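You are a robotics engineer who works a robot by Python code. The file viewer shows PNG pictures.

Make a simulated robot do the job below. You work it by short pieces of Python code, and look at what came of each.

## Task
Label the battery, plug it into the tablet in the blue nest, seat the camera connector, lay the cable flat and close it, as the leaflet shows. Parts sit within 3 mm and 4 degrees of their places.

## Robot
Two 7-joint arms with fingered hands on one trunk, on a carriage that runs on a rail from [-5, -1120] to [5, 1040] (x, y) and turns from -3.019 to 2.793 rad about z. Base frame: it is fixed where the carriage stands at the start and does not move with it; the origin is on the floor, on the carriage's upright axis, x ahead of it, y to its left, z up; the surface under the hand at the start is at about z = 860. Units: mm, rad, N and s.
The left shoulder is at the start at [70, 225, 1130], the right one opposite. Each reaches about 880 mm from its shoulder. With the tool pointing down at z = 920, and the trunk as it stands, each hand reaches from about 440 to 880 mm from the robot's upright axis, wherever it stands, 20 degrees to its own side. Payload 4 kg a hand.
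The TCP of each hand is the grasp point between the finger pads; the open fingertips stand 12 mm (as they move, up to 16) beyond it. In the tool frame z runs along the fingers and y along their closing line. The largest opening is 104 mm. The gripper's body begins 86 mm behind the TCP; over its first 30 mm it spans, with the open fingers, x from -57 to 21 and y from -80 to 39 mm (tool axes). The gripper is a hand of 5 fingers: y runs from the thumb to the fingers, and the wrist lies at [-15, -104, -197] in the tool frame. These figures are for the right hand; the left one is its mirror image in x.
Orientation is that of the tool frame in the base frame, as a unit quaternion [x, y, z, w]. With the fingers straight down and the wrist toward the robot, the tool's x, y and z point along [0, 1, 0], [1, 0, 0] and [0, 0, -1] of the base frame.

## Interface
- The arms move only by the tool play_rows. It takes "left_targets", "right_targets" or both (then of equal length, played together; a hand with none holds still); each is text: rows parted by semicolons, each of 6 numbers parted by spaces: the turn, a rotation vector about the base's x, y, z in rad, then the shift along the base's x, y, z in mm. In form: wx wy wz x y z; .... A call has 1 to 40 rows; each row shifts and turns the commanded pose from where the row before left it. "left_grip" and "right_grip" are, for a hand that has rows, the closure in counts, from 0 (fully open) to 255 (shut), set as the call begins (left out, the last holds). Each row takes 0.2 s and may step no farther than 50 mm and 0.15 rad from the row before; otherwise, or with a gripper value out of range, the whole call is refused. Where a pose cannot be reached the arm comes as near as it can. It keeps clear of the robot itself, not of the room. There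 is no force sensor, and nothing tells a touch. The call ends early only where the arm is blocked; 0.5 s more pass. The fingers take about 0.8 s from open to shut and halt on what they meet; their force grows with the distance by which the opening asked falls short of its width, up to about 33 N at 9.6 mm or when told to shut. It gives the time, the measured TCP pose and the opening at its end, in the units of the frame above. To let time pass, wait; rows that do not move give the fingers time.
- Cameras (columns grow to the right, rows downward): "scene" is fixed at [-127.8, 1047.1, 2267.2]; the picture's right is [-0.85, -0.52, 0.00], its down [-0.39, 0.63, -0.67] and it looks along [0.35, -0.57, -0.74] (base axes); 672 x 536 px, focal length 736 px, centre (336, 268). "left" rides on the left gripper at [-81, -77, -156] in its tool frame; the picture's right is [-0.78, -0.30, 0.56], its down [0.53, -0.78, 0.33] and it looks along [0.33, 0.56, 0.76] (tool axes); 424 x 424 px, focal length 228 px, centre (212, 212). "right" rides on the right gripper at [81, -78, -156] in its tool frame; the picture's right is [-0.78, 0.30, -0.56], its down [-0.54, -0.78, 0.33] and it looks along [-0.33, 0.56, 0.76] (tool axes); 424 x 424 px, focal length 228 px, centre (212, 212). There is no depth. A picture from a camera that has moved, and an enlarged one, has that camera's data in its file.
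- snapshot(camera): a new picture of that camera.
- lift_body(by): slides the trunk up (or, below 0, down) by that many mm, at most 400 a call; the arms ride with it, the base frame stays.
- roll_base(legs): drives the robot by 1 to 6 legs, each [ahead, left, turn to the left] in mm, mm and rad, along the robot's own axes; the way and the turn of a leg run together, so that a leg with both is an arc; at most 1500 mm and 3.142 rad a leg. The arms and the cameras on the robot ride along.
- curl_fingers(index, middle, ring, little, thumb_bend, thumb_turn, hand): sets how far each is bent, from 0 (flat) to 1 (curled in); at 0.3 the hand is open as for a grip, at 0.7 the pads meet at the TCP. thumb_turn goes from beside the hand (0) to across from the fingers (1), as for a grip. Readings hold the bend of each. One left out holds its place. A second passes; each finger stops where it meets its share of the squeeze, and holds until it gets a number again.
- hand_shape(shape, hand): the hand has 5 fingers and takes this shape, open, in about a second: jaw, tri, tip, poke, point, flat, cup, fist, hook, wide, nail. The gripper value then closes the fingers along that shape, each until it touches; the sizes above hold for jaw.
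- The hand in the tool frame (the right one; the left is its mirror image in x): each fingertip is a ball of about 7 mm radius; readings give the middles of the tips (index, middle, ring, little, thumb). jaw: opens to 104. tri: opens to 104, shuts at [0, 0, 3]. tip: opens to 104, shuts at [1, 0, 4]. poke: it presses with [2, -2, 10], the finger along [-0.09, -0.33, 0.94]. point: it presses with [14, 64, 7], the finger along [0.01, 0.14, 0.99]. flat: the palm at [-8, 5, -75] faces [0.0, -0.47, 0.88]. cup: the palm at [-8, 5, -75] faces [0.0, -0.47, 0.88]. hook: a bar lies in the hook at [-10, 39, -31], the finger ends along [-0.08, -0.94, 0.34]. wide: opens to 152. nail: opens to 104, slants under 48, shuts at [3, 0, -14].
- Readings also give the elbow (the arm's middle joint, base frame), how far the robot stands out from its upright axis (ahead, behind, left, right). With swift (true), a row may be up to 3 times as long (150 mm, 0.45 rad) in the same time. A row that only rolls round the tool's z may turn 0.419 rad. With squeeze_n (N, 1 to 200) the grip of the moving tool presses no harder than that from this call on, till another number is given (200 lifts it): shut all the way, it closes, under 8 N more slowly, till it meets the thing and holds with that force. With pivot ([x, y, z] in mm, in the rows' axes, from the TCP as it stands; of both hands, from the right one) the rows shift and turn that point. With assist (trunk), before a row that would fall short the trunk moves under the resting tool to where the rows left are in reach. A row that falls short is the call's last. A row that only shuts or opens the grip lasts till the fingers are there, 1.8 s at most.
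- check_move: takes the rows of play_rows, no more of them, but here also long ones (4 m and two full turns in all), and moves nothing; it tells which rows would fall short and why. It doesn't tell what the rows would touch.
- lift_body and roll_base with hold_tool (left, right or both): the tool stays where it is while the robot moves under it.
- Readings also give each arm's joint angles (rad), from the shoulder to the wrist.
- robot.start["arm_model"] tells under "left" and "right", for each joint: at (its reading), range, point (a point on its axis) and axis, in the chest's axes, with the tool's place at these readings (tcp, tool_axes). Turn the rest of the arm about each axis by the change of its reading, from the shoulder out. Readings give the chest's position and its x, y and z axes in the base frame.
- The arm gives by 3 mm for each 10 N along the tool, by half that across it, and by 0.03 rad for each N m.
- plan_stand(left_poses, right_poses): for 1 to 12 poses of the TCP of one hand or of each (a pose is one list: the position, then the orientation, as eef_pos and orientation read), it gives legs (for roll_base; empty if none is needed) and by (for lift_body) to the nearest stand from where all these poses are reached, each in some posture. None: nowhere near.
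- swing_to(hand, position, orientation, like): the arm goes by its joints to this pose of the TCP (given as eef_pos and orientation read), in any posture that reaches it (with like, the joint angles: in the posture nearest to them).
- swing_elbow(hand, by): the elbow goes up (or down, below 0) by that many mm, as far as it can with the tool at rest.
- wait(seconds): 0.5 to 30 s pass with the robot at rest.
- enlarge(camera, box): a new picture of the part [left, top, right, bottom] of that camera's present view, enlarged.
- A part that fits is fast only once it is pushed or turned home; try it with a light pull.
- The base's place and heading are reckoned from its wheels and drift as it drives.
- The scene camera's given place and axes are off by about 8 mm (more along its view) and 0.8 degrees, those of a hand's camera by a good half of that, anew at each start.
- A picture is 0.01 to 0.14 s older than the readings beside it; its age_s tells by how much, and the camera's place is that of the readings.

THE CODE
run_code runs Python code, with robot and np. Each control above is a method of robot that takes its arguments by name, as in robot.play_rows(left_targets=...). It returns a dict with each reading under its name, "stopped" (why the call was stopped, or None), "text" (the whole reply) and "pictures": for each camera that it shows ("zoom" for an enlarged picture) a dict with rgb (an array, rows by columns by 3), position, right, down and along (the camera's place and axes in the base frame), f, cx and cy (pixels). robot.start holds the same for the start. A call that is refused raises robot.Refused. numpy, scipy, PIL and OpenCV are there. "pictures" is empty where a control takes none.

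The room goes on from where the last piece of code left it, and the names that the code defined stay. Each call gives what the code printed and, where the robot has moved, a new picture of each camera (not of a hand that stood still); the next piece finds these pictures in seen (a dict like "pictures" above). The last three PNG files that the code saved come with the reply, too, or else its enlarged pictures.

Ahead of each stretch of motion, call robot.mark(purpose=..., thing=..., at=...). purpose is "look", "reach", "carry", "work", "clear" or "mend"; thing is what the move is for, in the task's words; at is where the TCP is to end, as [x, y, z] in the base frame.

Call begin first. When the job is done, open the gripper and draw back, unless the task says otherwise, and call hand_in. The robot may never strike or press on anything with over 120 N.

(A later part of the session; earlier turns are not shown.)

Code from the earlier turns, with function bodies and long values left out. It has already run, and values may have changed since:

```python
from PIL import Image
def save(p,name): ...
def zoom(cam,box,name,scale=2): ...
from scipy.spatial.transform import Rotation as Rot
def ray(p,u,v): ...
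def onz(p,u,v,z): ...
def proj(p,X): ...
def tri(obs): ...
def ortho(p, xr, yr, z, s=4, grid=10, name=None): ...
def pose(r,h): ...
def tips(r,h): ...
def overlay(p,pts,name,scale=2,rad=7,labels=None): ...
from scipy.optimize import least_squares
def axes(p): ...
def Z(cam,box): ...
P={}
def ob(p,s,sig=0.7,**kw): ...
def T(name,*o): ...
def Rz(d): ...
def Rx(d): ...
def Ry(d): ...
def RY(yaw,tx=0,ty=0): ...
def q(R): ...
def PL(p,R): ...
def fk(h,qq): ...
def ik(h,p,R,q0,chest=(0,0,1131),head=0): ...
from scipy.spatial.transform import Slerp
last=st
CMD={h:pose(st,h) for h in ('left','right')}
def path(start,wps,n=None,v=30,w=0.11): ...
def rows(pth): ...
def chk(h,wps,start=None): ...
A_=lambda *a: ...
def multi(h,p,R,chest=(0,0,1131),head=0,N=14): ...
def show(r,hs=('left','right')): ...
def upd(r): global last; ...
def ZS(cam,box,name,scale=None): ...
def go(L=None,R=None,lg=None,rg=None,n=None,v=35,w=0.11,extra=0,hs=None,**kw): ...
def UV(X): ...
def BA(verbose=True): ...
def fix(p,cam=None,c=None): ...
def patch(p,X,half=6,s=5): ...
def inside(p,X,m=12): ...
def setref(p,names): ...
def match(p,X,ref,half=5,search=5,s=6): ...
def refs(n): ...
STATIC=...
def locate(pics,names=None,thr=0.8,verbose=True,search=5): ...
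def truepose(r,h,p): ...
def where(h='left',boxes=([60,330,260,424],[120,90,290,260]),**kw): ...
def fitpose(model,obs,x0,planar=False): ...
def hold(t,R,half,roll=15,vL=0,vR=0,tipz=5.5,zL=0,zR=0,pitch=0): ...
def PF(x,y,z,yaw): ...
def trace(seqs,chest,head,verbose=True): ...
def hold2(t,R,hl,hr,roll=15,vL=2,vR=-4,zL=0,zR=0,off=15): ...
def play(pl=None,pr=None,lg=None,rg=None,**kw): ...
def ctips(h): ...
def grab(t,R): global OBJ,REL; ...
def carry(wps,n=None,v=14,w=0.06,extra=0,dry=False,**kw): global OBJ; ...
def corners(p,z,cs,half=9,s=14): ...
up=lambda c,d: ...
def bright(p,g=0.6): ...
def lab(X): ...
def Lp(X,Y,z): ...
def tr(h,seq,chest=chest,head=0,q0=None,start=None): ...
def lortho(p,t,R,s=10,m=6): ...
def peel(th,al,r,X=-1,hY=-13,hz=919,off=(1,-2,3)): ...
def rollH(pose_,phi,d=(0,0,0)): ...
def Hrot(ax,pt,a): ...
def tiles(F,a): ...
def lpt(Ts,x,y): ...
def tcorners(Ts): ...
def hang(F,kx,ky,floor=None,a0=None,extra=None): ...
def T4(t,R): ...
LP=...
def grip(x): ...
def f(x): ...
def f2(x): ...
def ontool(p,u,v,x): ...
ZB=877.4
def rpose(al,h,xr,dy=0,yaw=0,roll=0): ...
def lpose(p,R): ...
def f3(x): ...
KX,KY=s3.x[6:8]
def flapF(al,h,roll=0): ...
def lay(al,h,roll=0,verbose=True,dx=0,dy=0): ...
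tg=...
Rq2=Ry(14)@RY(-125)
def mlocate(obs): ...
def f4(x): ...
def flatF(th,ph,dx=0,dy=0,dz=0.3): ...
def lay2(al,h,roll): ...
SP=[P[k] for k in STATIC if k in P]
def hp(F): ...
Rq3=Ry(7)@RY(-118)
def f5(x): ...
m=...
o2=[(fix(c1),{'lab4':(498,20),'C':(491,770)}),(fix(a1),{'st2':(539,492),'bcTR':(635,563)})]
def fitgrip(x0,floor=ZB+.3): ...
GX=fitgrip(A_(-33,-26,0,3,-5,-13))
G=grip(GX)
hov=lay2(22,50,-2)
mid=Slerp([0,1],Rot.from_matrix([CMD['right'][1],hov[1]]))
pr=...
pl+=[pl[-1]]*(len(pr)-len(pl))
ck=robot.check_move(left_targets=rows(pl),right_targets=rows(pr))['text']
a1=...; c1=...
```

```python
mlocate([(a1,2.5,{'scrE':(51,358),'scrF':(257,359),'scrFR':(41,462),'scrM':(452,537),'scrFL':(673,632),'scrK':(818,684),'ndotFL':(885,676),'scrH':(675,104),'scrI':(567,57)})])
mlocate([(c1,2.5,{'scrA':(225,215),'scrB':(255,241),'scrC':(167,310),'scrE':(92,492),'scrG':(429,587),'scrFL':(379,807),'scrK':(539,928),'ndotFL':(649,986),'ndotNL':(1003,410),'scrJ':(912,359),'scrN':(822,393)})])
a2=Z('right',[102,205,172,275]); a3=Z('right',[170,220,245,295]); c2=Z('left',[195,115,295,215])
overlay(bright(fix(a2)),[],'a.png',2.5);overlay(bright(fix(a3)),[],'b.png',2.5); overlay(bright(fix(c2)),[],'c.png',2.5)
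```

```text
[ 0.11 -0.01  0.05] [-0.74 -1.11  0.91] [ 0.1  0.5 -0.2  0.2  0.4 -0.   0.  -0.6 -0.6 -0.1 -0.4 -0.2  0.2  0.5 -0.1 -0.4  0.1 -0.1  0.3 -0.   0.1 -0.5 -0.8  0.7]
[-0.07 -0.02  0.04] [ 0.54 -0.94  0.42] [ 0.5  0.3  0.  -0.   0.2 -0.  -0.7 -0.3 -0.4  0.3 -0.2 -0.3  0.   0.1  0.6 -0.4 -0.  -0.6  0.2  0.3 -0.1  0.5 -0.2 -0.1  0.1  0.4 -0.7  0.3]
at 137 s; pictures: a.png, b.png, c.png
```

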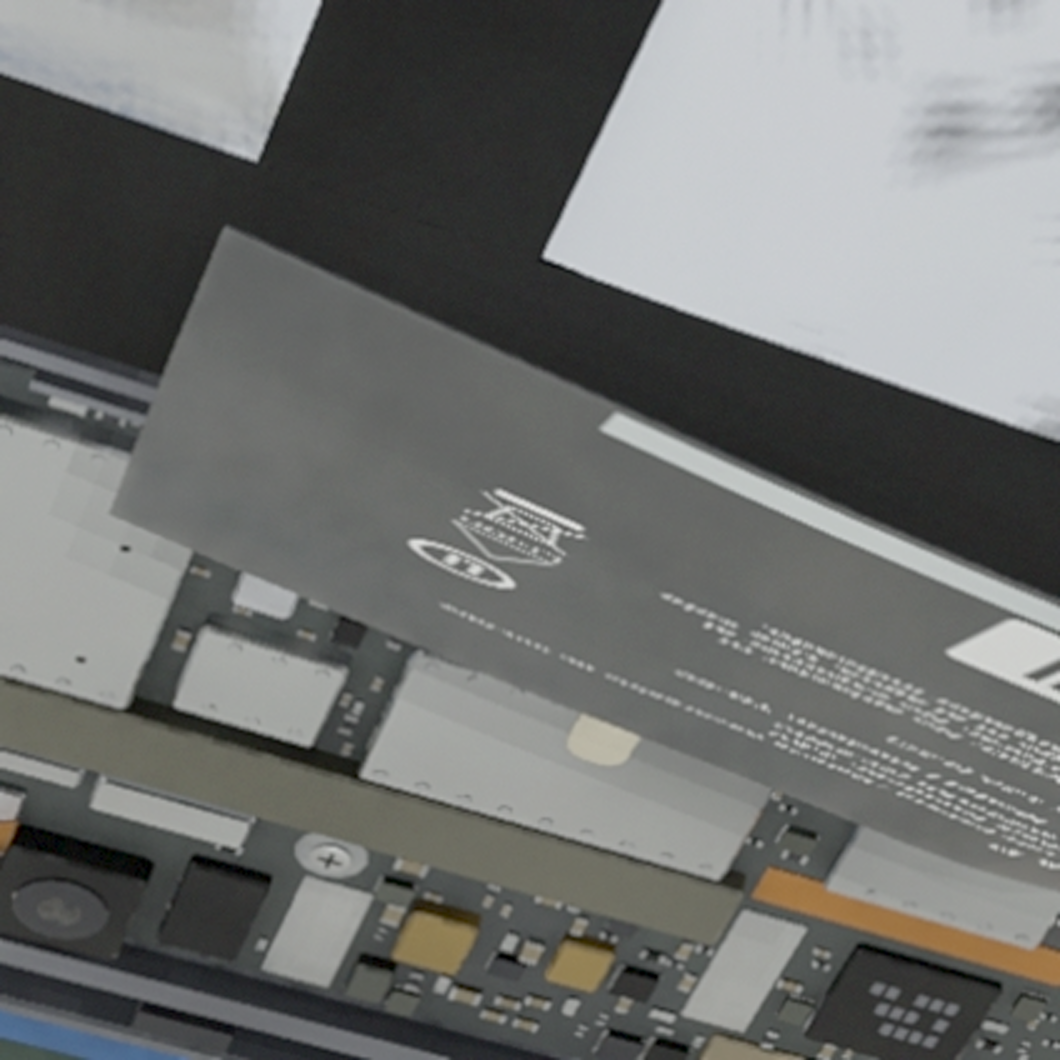

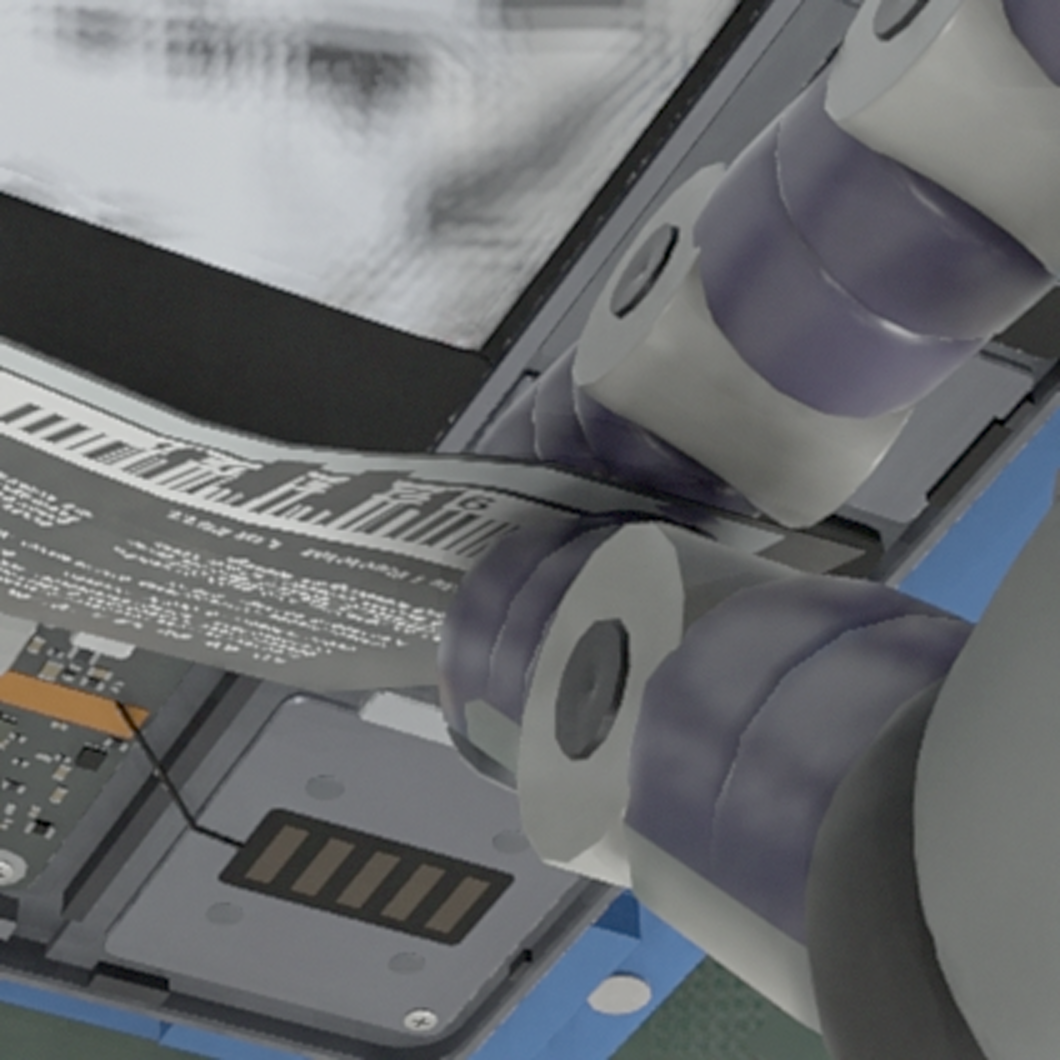

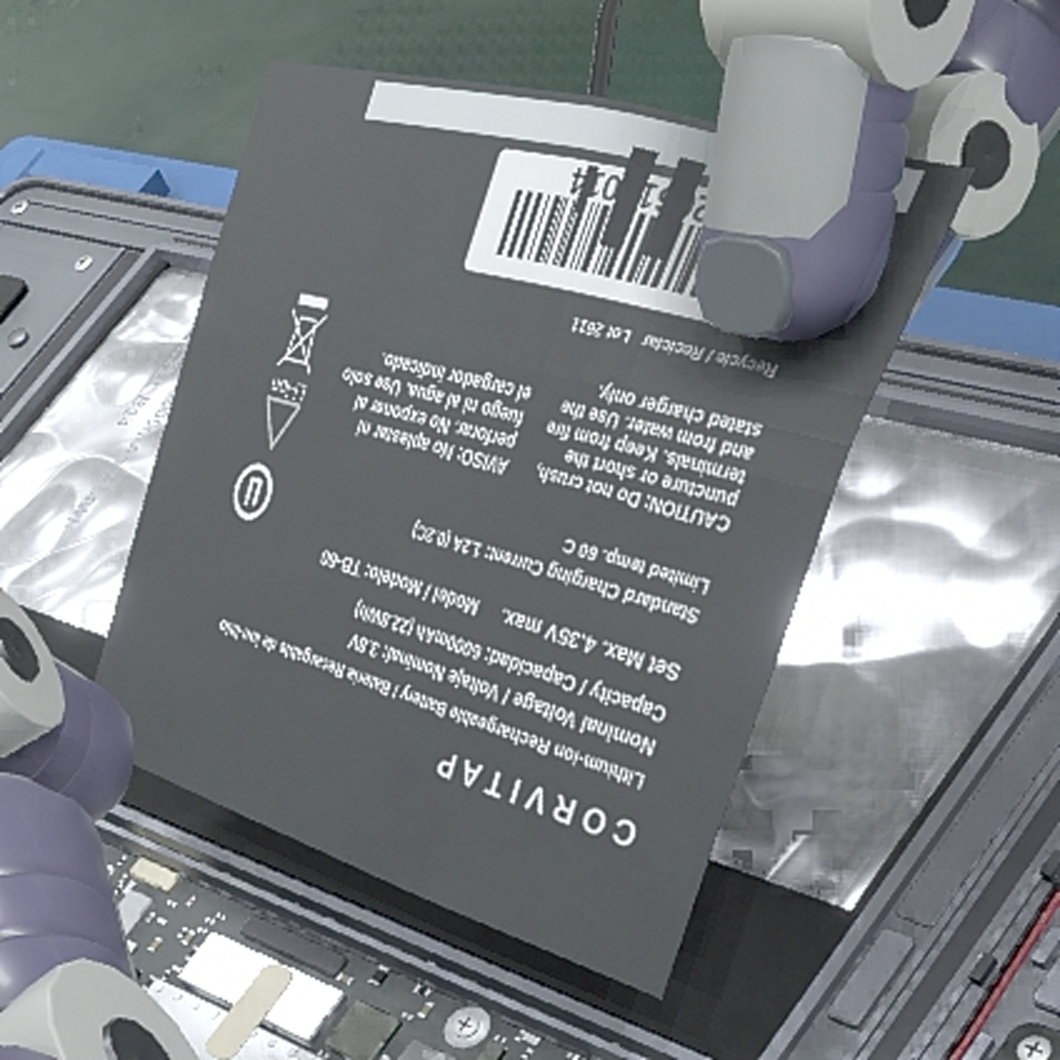

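```python
m={'lab1':T('lab1',(a3,2.5,320,690),(c2,2.5,663,1001)),'lab3':T('lab3',(a2,2.5,225,226),(c2,2.5,272,63)),'li':T('li',(a2,2.5,461,562),(c2,2.5,252,490)),'lab4':T('lab4',(a3,2.5,868,552),(c2,2.5,975,168)),
'st2':T('st2',(a2,2.5,614,413),(c2,2.5,375,81)),'bar':T('bar',(a2,2.5,540,509),(c2,2.5,313,301)),'st1':T('st1',(a3,2.5,786,537),(c2,2.5,922,171))}
o2=[(fix(a2),{'lab2':(110,514)})]
def f3(x):
    F=T4(*CMD['right'])@grip(x); f3.Ts=Ts=tiles(F,hang(F,x[6],x[7]))
    return np.concatenate([lpt(Ts,*LP[n])-v for n,v in m.items()]+[(proj(p,lpt(Ts,*LP[n]))-np.array(uv)/2.5)/4 for p,d in o2 for n,uv in d.items()]+[[(x[6]-KX)/100,(x[7]-KY)/200]])
s3=least_squares(f3,np.r_[GX,KX,KY],x_scale=[1,1,1,1,1,1,30,30],jac=lambda x:np.array([(f3(x+d)-f3(x-d))/(2*d.max()) for d in np.diag([.1]*6+[5,5])]).T); print(s3.x,f3(s3.x).round(1))
print({n:lpt(f3.Ts,*LP[n]).round(1) for n in ('lab1','lab2','lab3','lab4')})
print('battery corner',onz(fix(c1),559/2.5,606/2.5,ZB))
GX=s3.x[:6].copy(); KX,KY=s3.x[6:8]; G=grip(GX); LT=A_(410.8,-23.0,ZB+0.2)
s_=[lay2(22,41,-2),lay2(22,33,-2),lay2(23,28,-1),lay2(33,22,0),lay2(44,18,0)]
```

```text
lab1 [454.85  19.03 893.45] [0.02 0.02]
lab3 [385.31 -67.77 932.58] [0.26 0.26]
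li [424.58 -50.84 910.46] [0.09 0.09]
lab4 [387.1   20.11 931.86] [0.04 0.04]
st2 [387.42 -50.   933.84] [0.23 0.23]
bar [407.13 -49.62 921.71] [0.14 0.14]
st1 [388.09  15.43 931.74] [0.04 0.04]
[ -35.    -26.97   -0.36    2.01   -5.88  -13.37  563.2  1085.1 ] [-0.2 -0.5  0.  -0.1  0.1  0.   0.4  0.2 -0.1  0.  -0.4  0.  -0.   0.1 -0.1  0.1  0.4  0.1 -0.1  0.1  0.   0.1 -0.   0.   0.1]
{'lab1': array([454.7,  18.5, 893.5]), 'lab2': array([451. , -69.1, 890.7]), 'lab3': array([385.2, -67.6, 932.6]), 'lab4': array([387.1,  19.7, 931.9])}
battery corner [451.09  21.74 877.4 ]
22 41 -2 [ 5.  87.4  4.6] 3.4 [393.66  14.06 917.69]
22 33 -2 [ 3.2 87.8  2. ] -0.1 [390.58  14.36 909.69]
23 28 -1 [ 1.2 88.   0.2] -0.1 [386.97  13.99 904.78]
33 22 0 [ 0.4 88.   0.1] -0.2 [384.19  13.56 899.54]
44 18 0 [ 0.3 88.   0. ] -0.2 [384.5   13.55 896.33]
at 137 s; pictures: none, as the robot has not moved
```

```python
LT=A_(410.7,-22.9,ZB+0.2); PT=A_(-13.6,62.2,7.0)
s_=[lay2(22,41,-2),lay2(22,33,-2),lay2(23,28,-1),lay2(33,22,0),lay2(44,18,0)]
robot.mark(purpose='carry',thing='label',at=[float(v) for v in s_[-1][0]])
pr=path(CMD['right'],s_,n=12,v=6,w=0.08); pl=path(CMD['left'],[lpose((456,-21,918),Rq2),lpose((441,-22,897),Rq2)],n=12)
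ck=robot.check_move(left_targets=rows(pl),right_targets=rows(pr))['text']; print(ck)
if ck.startswith('every'):
    r=play(pl,pr)
    a1=Z('right',[50,180,230,360]); c1=Z('left',[150,110,330,290])
    overlay(bright(fix(a1),.5),[],'a.png',2.5,rad=1); overlay(bright(fix(c1)),[],'c.png',2.5,rad=1)
```

```text
22 41 -2 [ 5.  87.4  4.6] 3.4 [393.56  14.16 917.69]
22 33 -2 [ 3.2 87.8  2. ] -0.1 [390.48  14.46 909.69]
23 28 -1 [ 1.2 88.   0.2] -0.1 [386.87  14.09 904.78]
33 22 0 [ 0.4 88.   0.1] -0.2 [384.09  13.66 899.54]
44 18 0 [ 0.3 88.   0. ] -0.2 [384.4   13.65 896.33]
every row is in reach
left fingertips at the last pose, as now bent (base frame): [[442.0, -22.0, 903.0], [514.0, 21.0, 944.0], [529.0, 15.0, 947.0], [539.0, 8.0, 948.0], [463.0, 6.0, 925.0]]
right fingertips at the last pose, as now bent (base frame): [[385.0, 12.0, 893.0], [348.0, 27.0, 941.0], [349.0, 43.0, 949.0], [350.0, 55.0, 955.0], [391.0, 12.0, 900.0]]
t 139.3 stopped None
left [487.9  20.7 892. ] err [-0.22 -0.45 -0.47] [ 0.16 -0.19  0.16] gap 96.2 q [1.093, 0.278, -1.405, 1.035, 1.969, -1.464, -1.48] elbow [366.3, 300.2, 1140.7]
   tips [[-13.6, 62.2, -0.4], [10.5, -6.6, -56.3], [24.7, -9.9, -62.6], [37.1, -9.2, -66.9], [-16.8, 31.0, -26.1]] [0.29, 1.0, 1.0, 1.0, 1.0, 0.87]
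right [383.6  13.3 897.6] err [-0.8  -0.35  1.27] [ 0.03 -0.18 -0.08] gap 0.0 q [1.281, 0.22, -1.878, 1.972, 1.007, -1.335, -1.019] elbow [390.8, -278.6, 1192.8]
   tips [[2.2, 2.3, 4.1], [-8.0, -1.6, -58.0], [-25.5, -4.1, -64.0], [-37.4, -6.0, -71.2], [-0.7, -7.6, 1.5]] [0.7, 1.0, 1.0, 1.0, 0.7, 1.0]
at 139 s; pictures: scene, right, left, a.png, c.png
```

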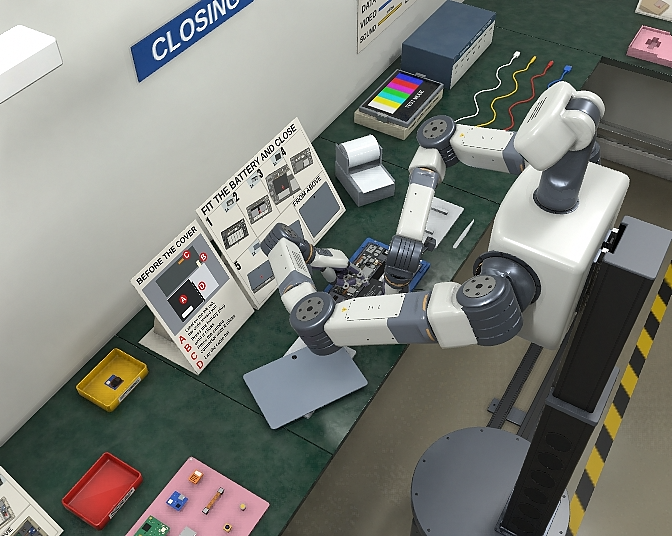

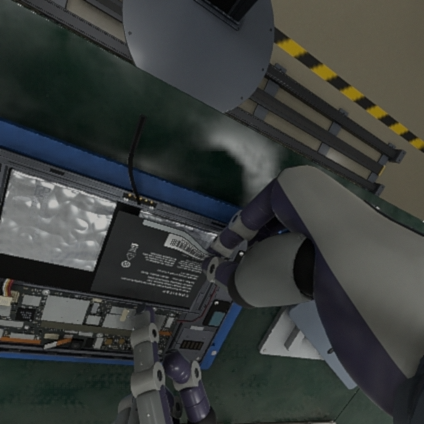

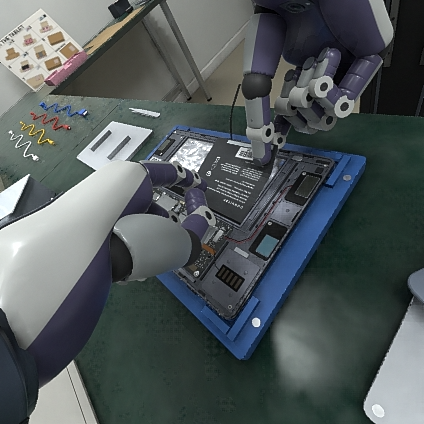

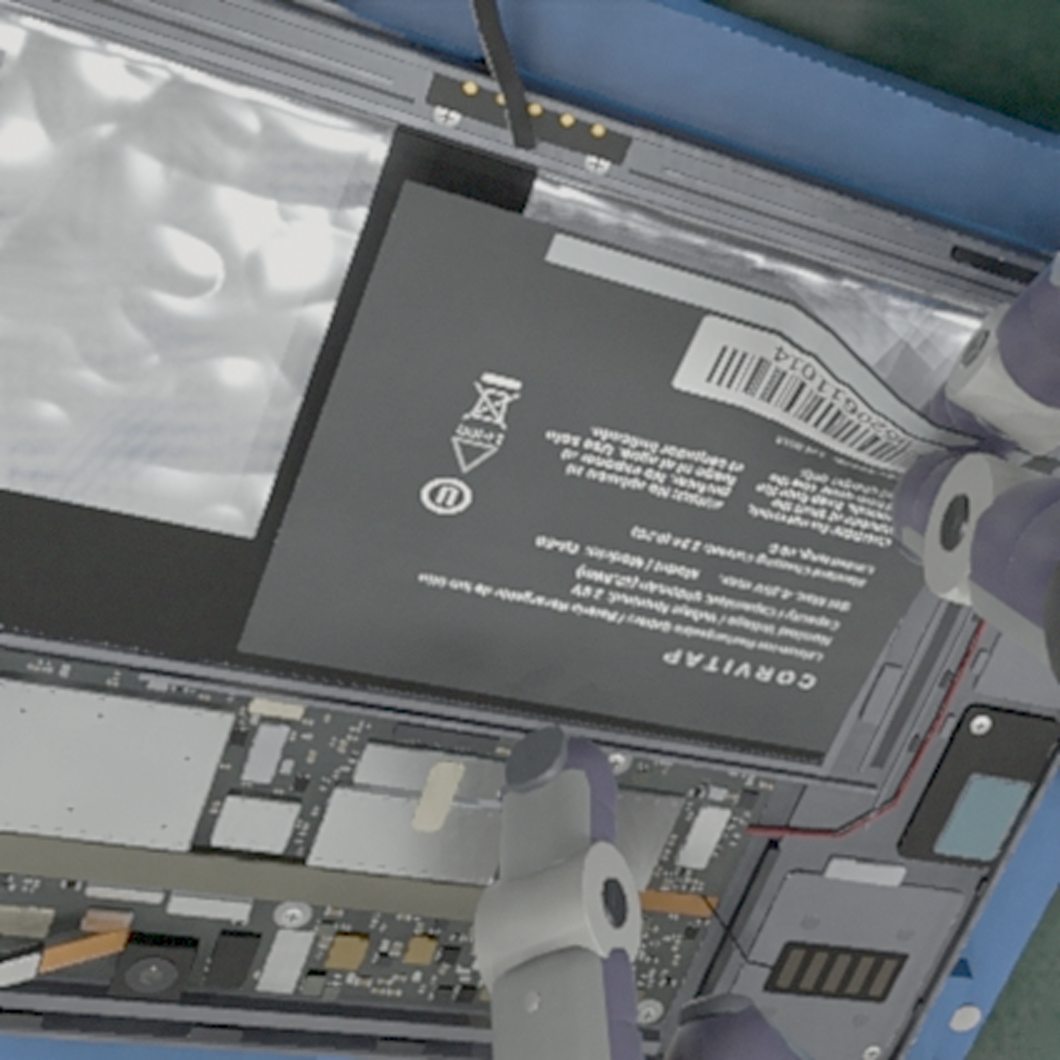

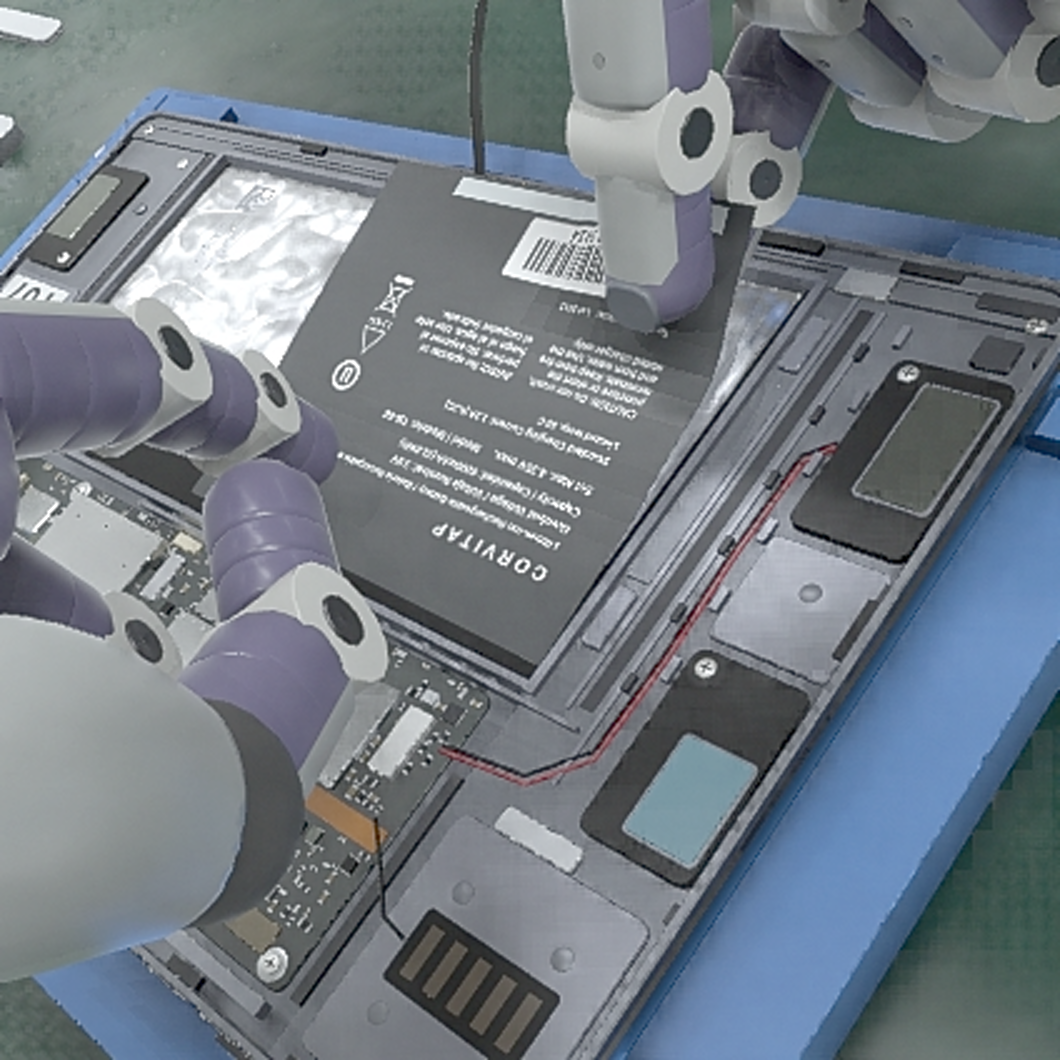

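```python
import inspect
ps=ZS('scene',[210,215,330,335],'s.png') if False else None
for cam in ['scene','left','right']:
    p=robot.snapshot(camera=cam)['pictures'][cam]; p['cam']=cam
    print(cam, proj(p,A_(411,-23,878)))
    im=Image.fromarray(p['rgb']); im.resize((im.width*2,im.height*2),Image.LANCZOS).save(cam+'.png')
show(last)
print(ctips('left'),ctips('right'))
```

```text
scene [375.03 286.48]
left [233.01 182.68]
right [155.26 258.32]
t 139.3 stopped None
left [487.9  20.7 892. ] err [-0.22 -0.45 -0.47] [ 0.16 -0.19  0.16] gap 96.2 q [1.093, 0.278, -1.405, 1.035, 1.969, -1.464, -1.48] elbow [366.3, 300.2, 1140.7]
   tips [[-13.6, 62.2, -0.4], [10.5, -6.6, -56.3], [24.7, -9.9, -62.6], [37.1, -9.2, -66.9], [-16.8, 31.0, -26.1]] [0.29, 1.0, 1.0, 1.0, 1.0, 0.87]
right [383.6  13.3 897.6] err [-0.8  -0.35  1.27] [ 0.03 -0.18 -0.08] gap 0.0 q [1.281, 0.22, -1.878, 1.972, 1.007, -1.335, -1.019] elbow [390.8, -278.6, 1192.8]
   tips [[2.2, 2.3, 4.1], [-8.0, -1.6, -58.0], [-25.5, -4.1, -64.0], [-37.4, -6.0, -71.2], [-0.7, -7.6, 1.5]] [0.7, 1.0, 1.0, 1.0, 0.7, 1.0]
[[442.79 -22.   904.18]
 [513.76  20.53 944.1 ]
 [528.41  15.09 946.94]
 [538.91   7.41 948.75]
 [463.83   5.39 925.42]] [[385.09  11.65 891.59]
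 [347.84  26.8  940.16]
 [349.64  43.73 947.81]
 [348.88  55.51 955.41]
 [390.85  12.39 900.51]]
at 139 s; pictures: scene.png, left.png, right.png
```

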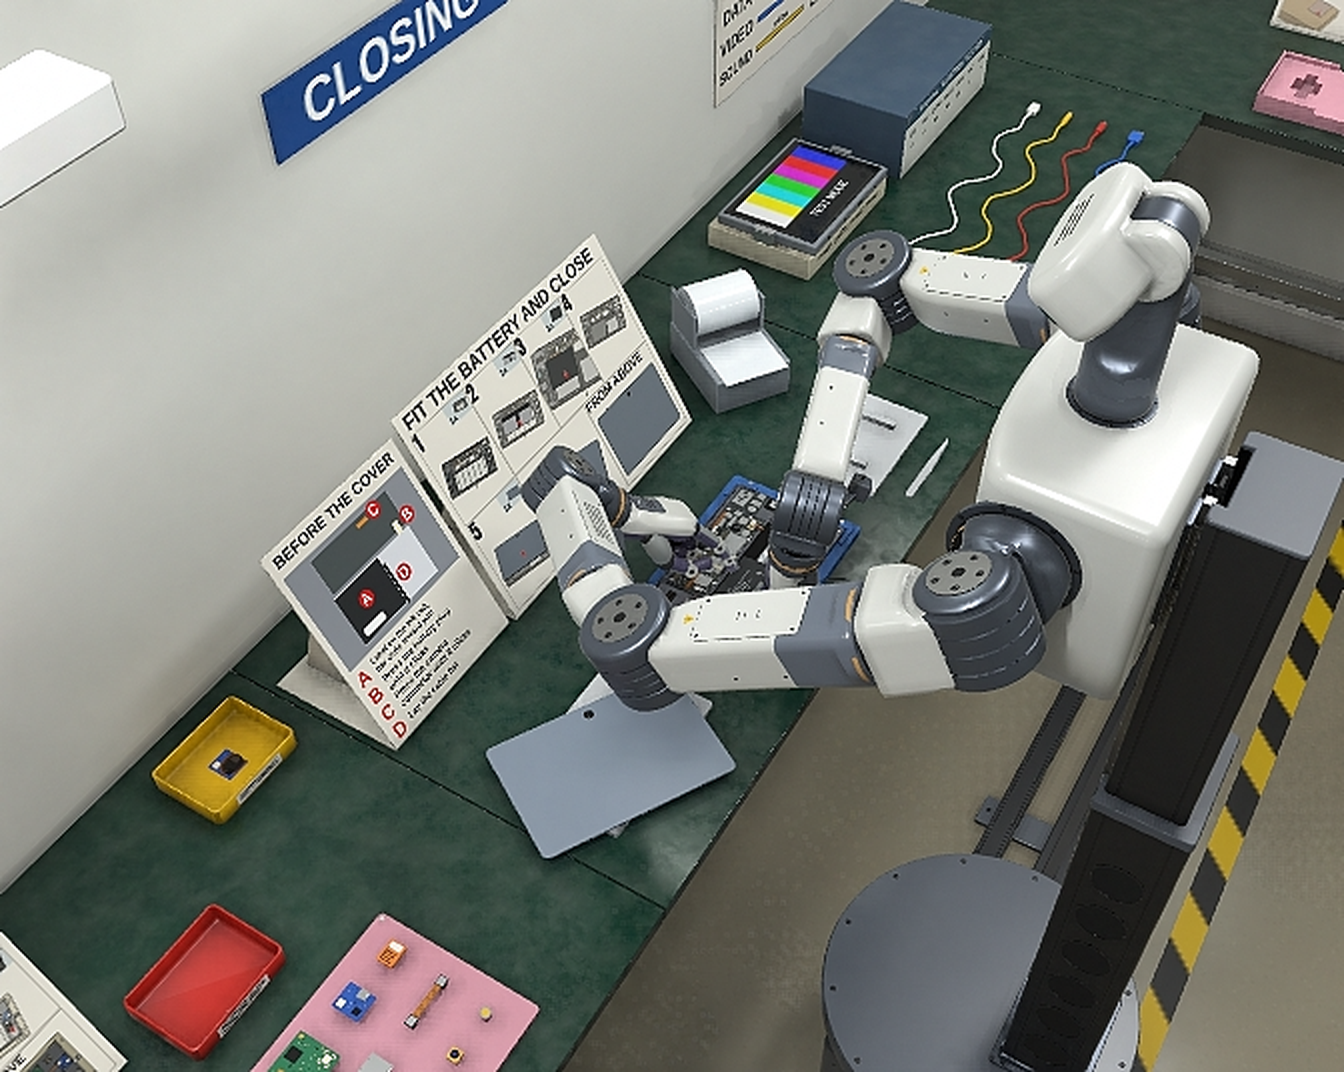

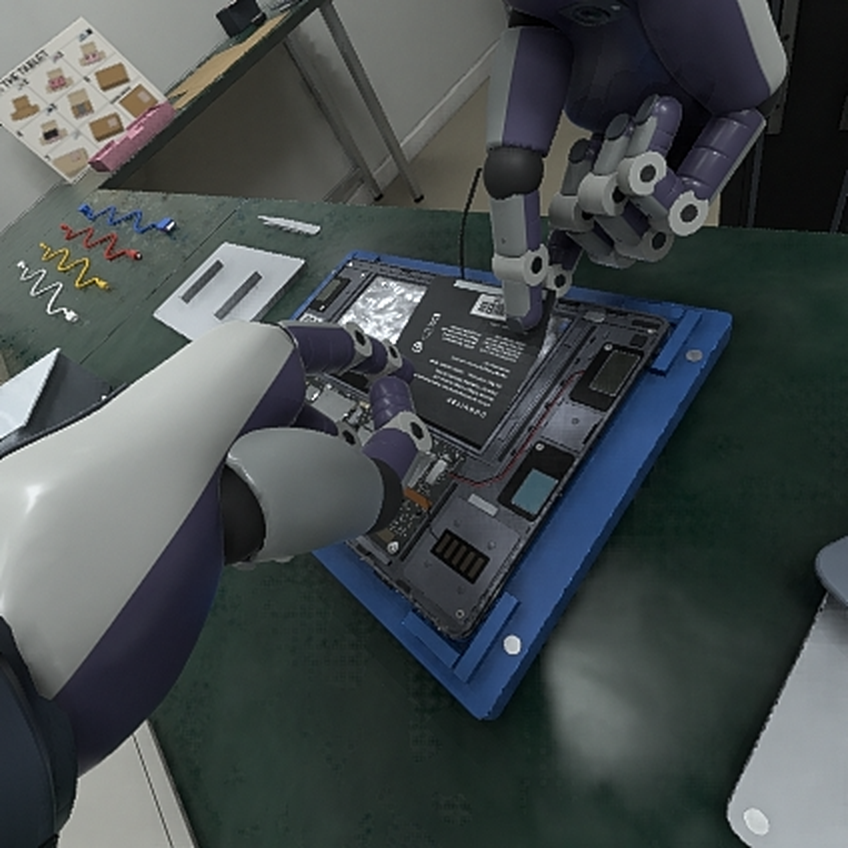

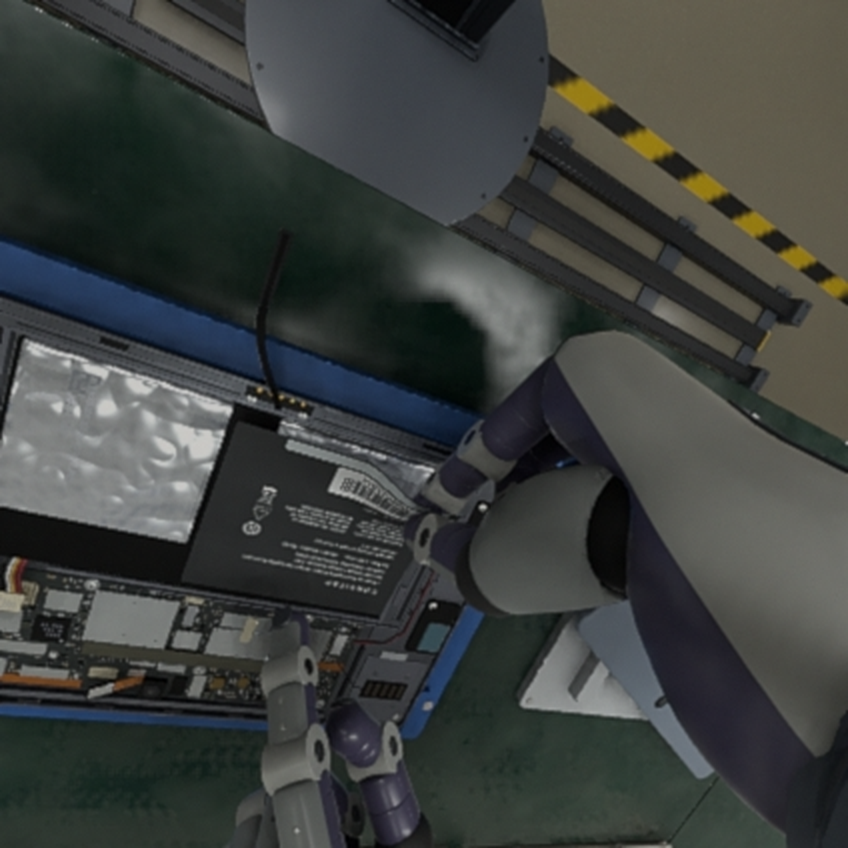

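```python
robot.mark(purpose='work',thing='label',at=list(map(float,lpose((437,-23,874.5),Rq2)[0])))
r=go(L=[lpose((437.5,-23,882),Rq2)+(8,),lpose((437,-23,874.5),Rq2)+(4,)],hs=['left','right'])
pl=ZS('left',[180,110,300,230],'l.png')
pr=ZS('right',[70,190,230,350],'r.png')
print(r['chest axes'])
```

```text
rows 6
t 141.0 stopped None
left [485.2  19.1 871.7] err [ 1.08 -1.05  1.73] [-0.47  0.23 -0.13] gap 0.1 q [1.068, 0.251, -1.428, 0.97, 1.977, -1.452, -1.545] elbow [365.9, 293.4, 1134.7]
   tips [[-13.8, 64.0, -1.0], [10.5, -6.6, -56.3], [24.7, -9.9, -62.6], [37.1, -9.2, -66.9], [-16.8, 31.0, -26.1]] [0.28, 1.0, 1.0, 1.0, 1.0, 0.87]
right [383.2  13.4 897.3] err [-1.2  -0.25  0.97] [-0.05 -0.24 -0.11] gap 0.0 q [1.278, 0.22, -1.881, 1.969, 1.002, -1.332, -1.019] elbow [392.6, -280.6, 1188.9]
   tips [[2.2, 2.3, 4.1], [-8.0, -1.6, -58.0], [-25.5, -4.1, -64.0], [-37.4, -6.0, -71.2], [-0.1, -6.0, 2.0]] [0.7, 1.0, 1.0, 1.0, 0.7, 1.0]
[[1.0, 0.0, 0.0001], [0.0, 1.0, 0.0], [-0.0001, 0.0, 1.0]]
at 141 s; pictures: scene, left, l.png, r.png
```

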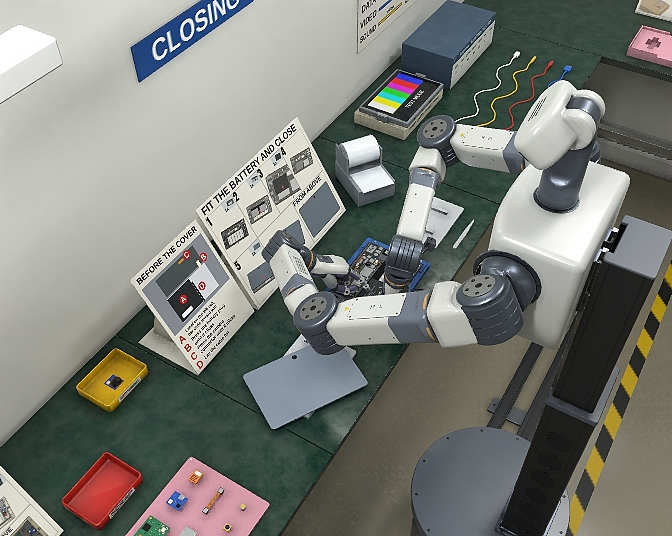

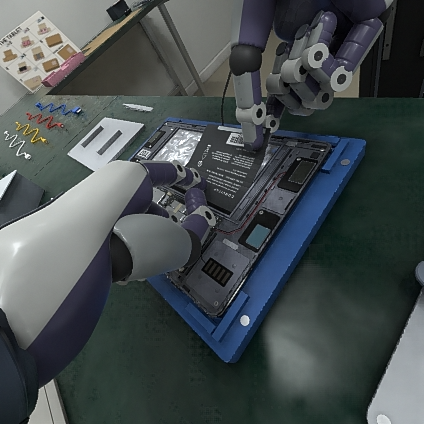

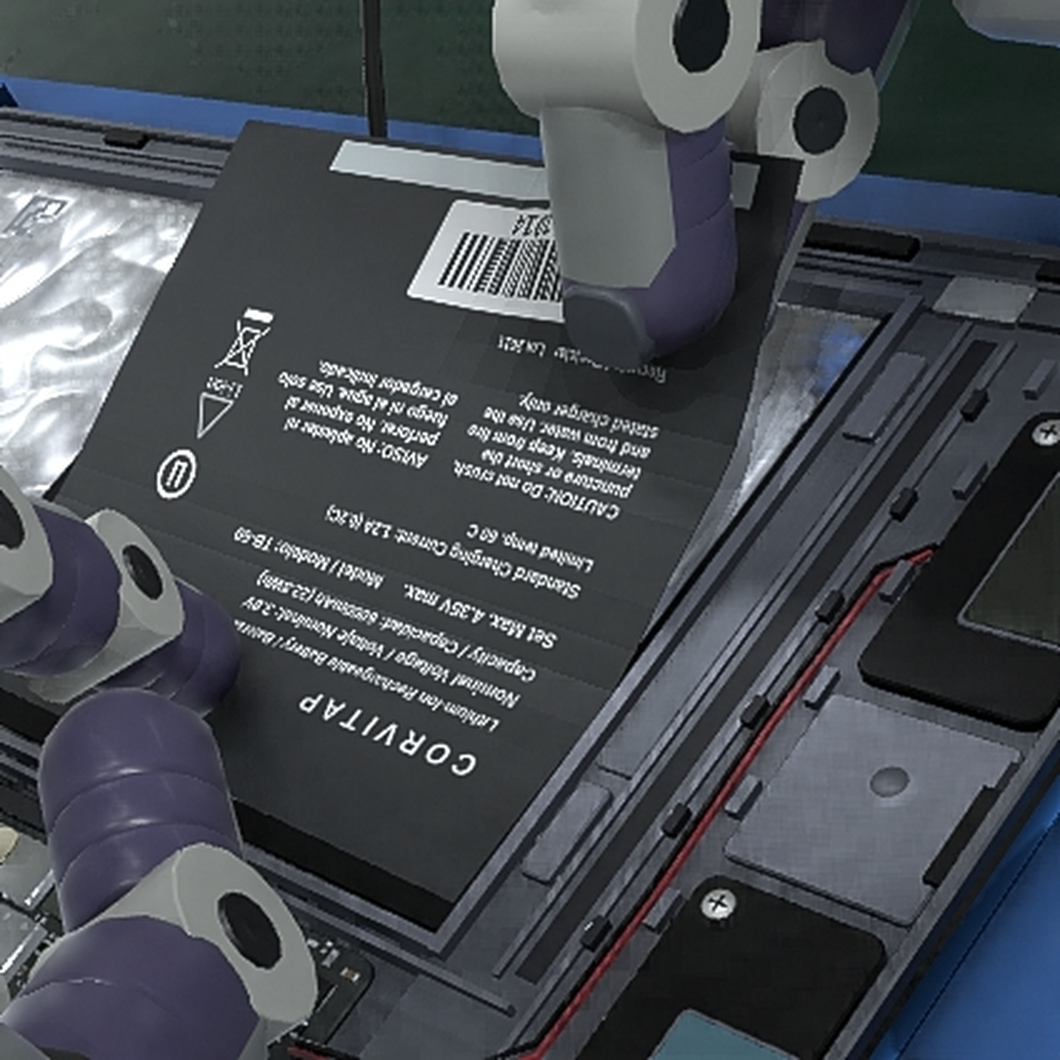

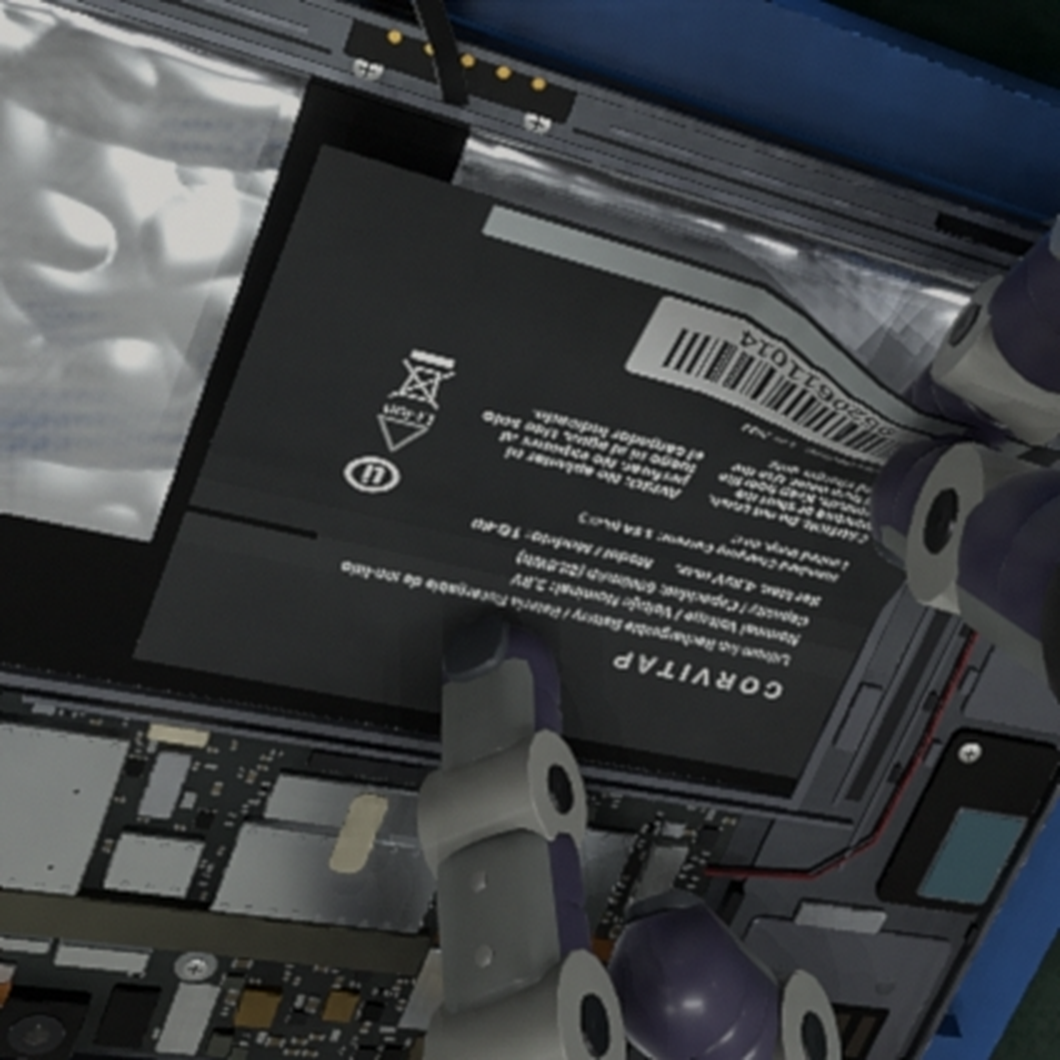

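```python
print(STATIC); print(G,GX,KX,KY)
pl0=Z('left',[100,110,350,360]); 
locate([pl,pl0])
for nm,uv in {'FL':(456,902),'batFL':(447,928)}.items(): print(nm,onz(fix(pl),uv[0]/2.5,uv[1]/2.5,878 if nm=='FL' else 877.4))
overlay(fix(pl),tg+SP,'ol.png',scale=2.5,rad=1.5)
overlay(fix(pr),tg+SP,'or.png',scale=2.5,rad=1.5)
```

```text
['ndotNR', 'ndotFR', 'ndotNL', 'ndotFL', 'scrA', 'scrB', 'scrC', 'scrD', 'scrE', 'scrF', 'scrG', 'scrFL', 'scrFR', 'scrM', 'scrJ', 'scrK', 'scrN', 'scrH', 'scrI', 'disc', 'sdot', 'bar1', 'bar2a', 'bar2b', 'bar2c', 'bar2d', 'dimple1', 'dimple2', 'dimple3', 'twz', 'lin1', 'lin2', 'cdot']
[[  0.97  -0.11  -0.23  31.34]
 [ -0.23  -0.02  -0.97 -11.61]
 [  0.1    0.99  -0.05  33.8 ]
 [  0.     0.     0.     1.  ]] [-35.   -26.97  -0.36   2.01  -5.88 -13.37] 563.1962401809856 1085.0980831271413
6 pts [('ndotFL', 0.5), ('scrK', 0.7), ('bar2c', 0.1), ('dimple1', 0.5), ('dimple2', 0.3), ('dimple3', 0.4)] [ 0.07  0.26 -0.01] [ 1.42 -1.17 -0.85]
FL [448.28  21.69 878.  ]
batFL [450.77  22.18 877.4 ]
at 141 s; pictures: ol.png, or.png
```

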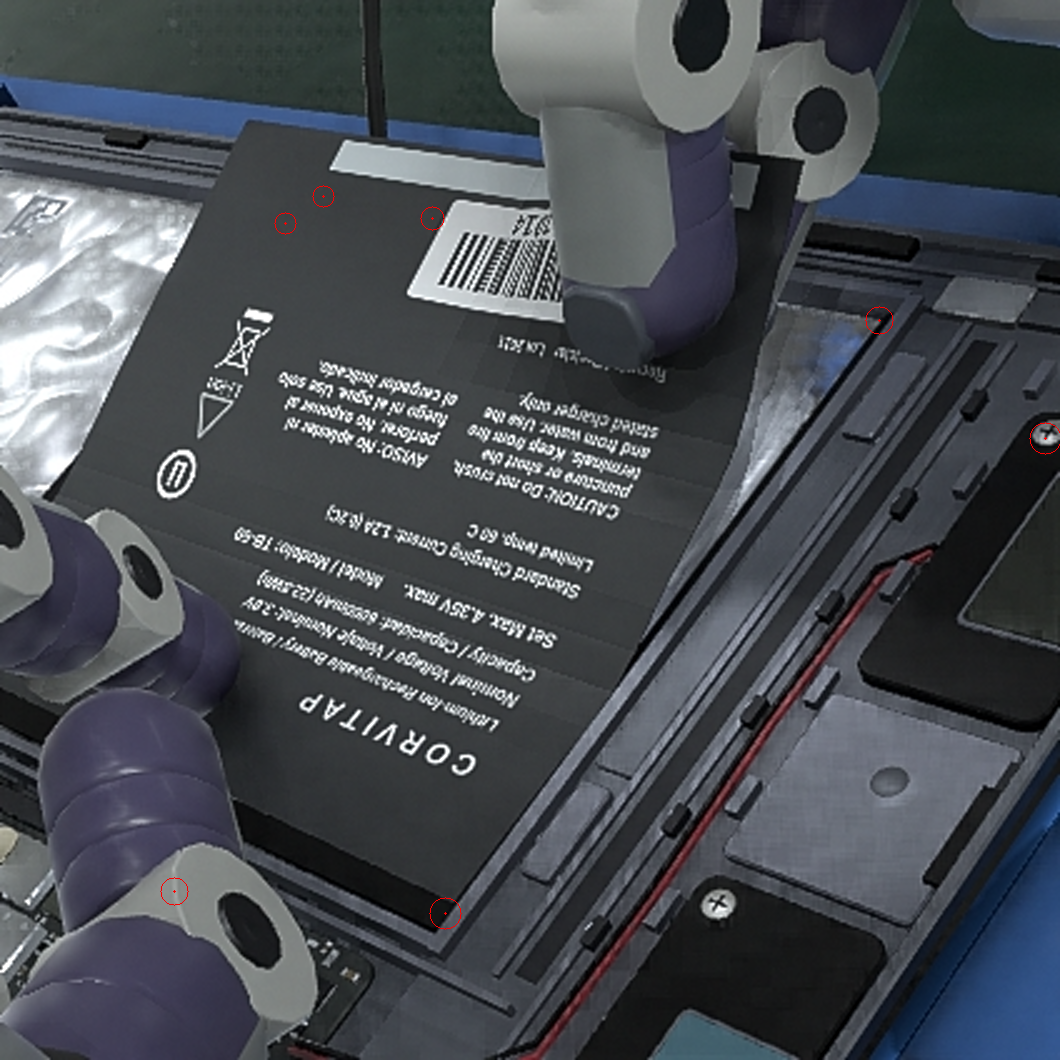

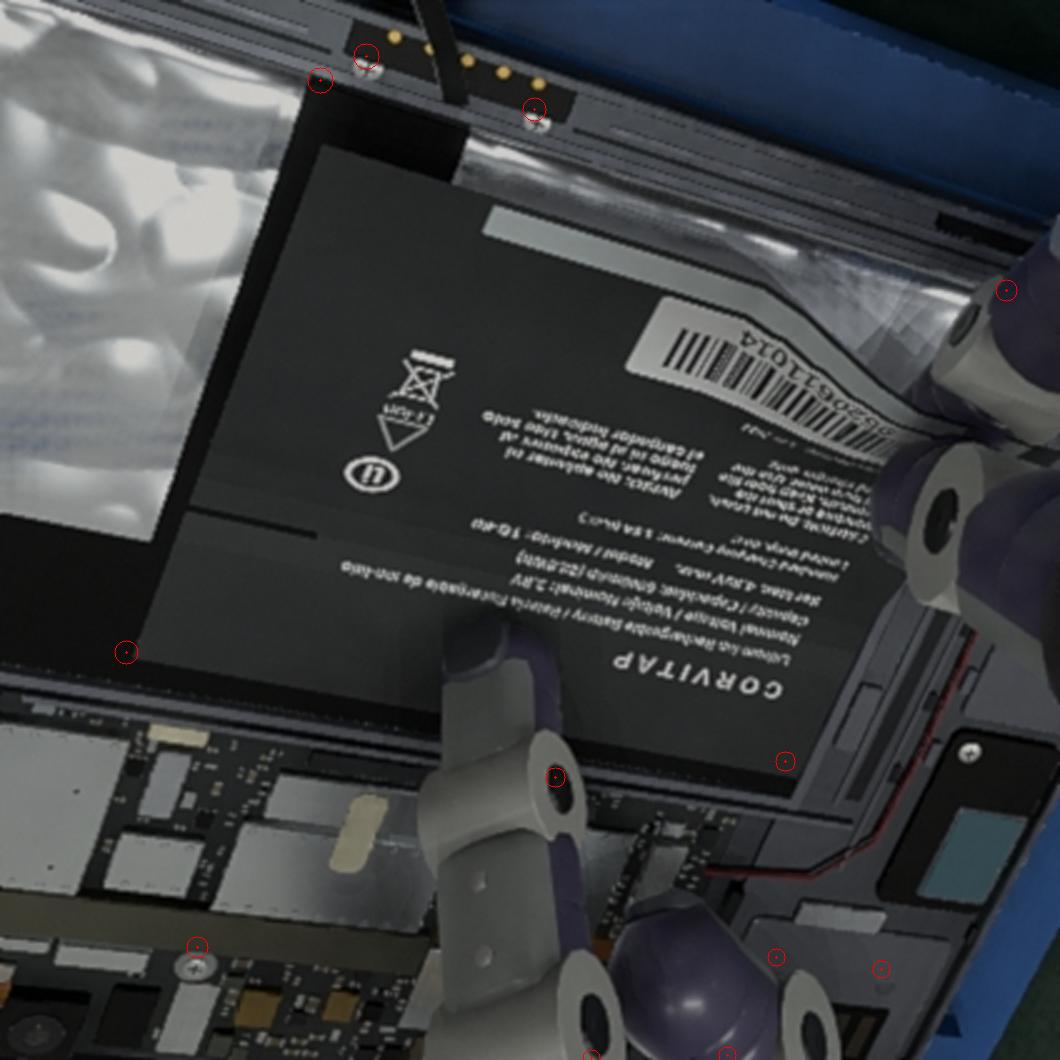

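```python
for n in STATIC:
    if n in P and inside(fix(pr),P[n]): print(n,P[n].round(1),(proj(fix(pr),P[n])*2.5).round())
pr0=Z('right',[0,170,260,424]); 
for n in STATIC:
    if n in P and inside(fix(pr0),P[n]): print(n,P[n].round(1),(proj(fix(pr0),P[n])*2.5).round())
overlay(fix(pr0),tg+SP,'or.png',scale=2.5,rad=1.5)
```

```text
scrG [459.   -9.8 876.3] [555. 777.]
scrM [494.7 -46.9 876.4] [197. 947.]
scrH [367.1 -44.3 877.7] [534. 109.]
scrI [366.9 -63.3 878.3] [366.  56.]
dimple2 [484.2  33.4 877.6] [776. 957.]
dimple3 [484.3  51.3 877.6] [881. 969.]
ndotFL [508.4  76.1 872.4] [870. 763.]
scrF [458.4 -95.9 876.3] [189. 515.]
scrG [459.   -9.8 876.3] [627. 584.]
scrFL [508.1  13.  876.3] [649. 757.]
scrM [494.7 -46.9 876.4] [406. 689.]
scrK [511.2  56.3 878.1] [805. 785.]
scrN [383.1  45.5 878.6] [979. 360.]
scrH [367.1 -44.3 877.7] [614. 173.]
scrI [366.9 -63.3 878.3] [511. 140.]
dimple1 [504.2  33.2 877.5] [733. 756.]
dimple2 [484.2  33.4 877.6] [763. 695.]
dimple3 [484.3  51.3 877.6] [828. 703.]
at 141 s; pictures: or.png
```

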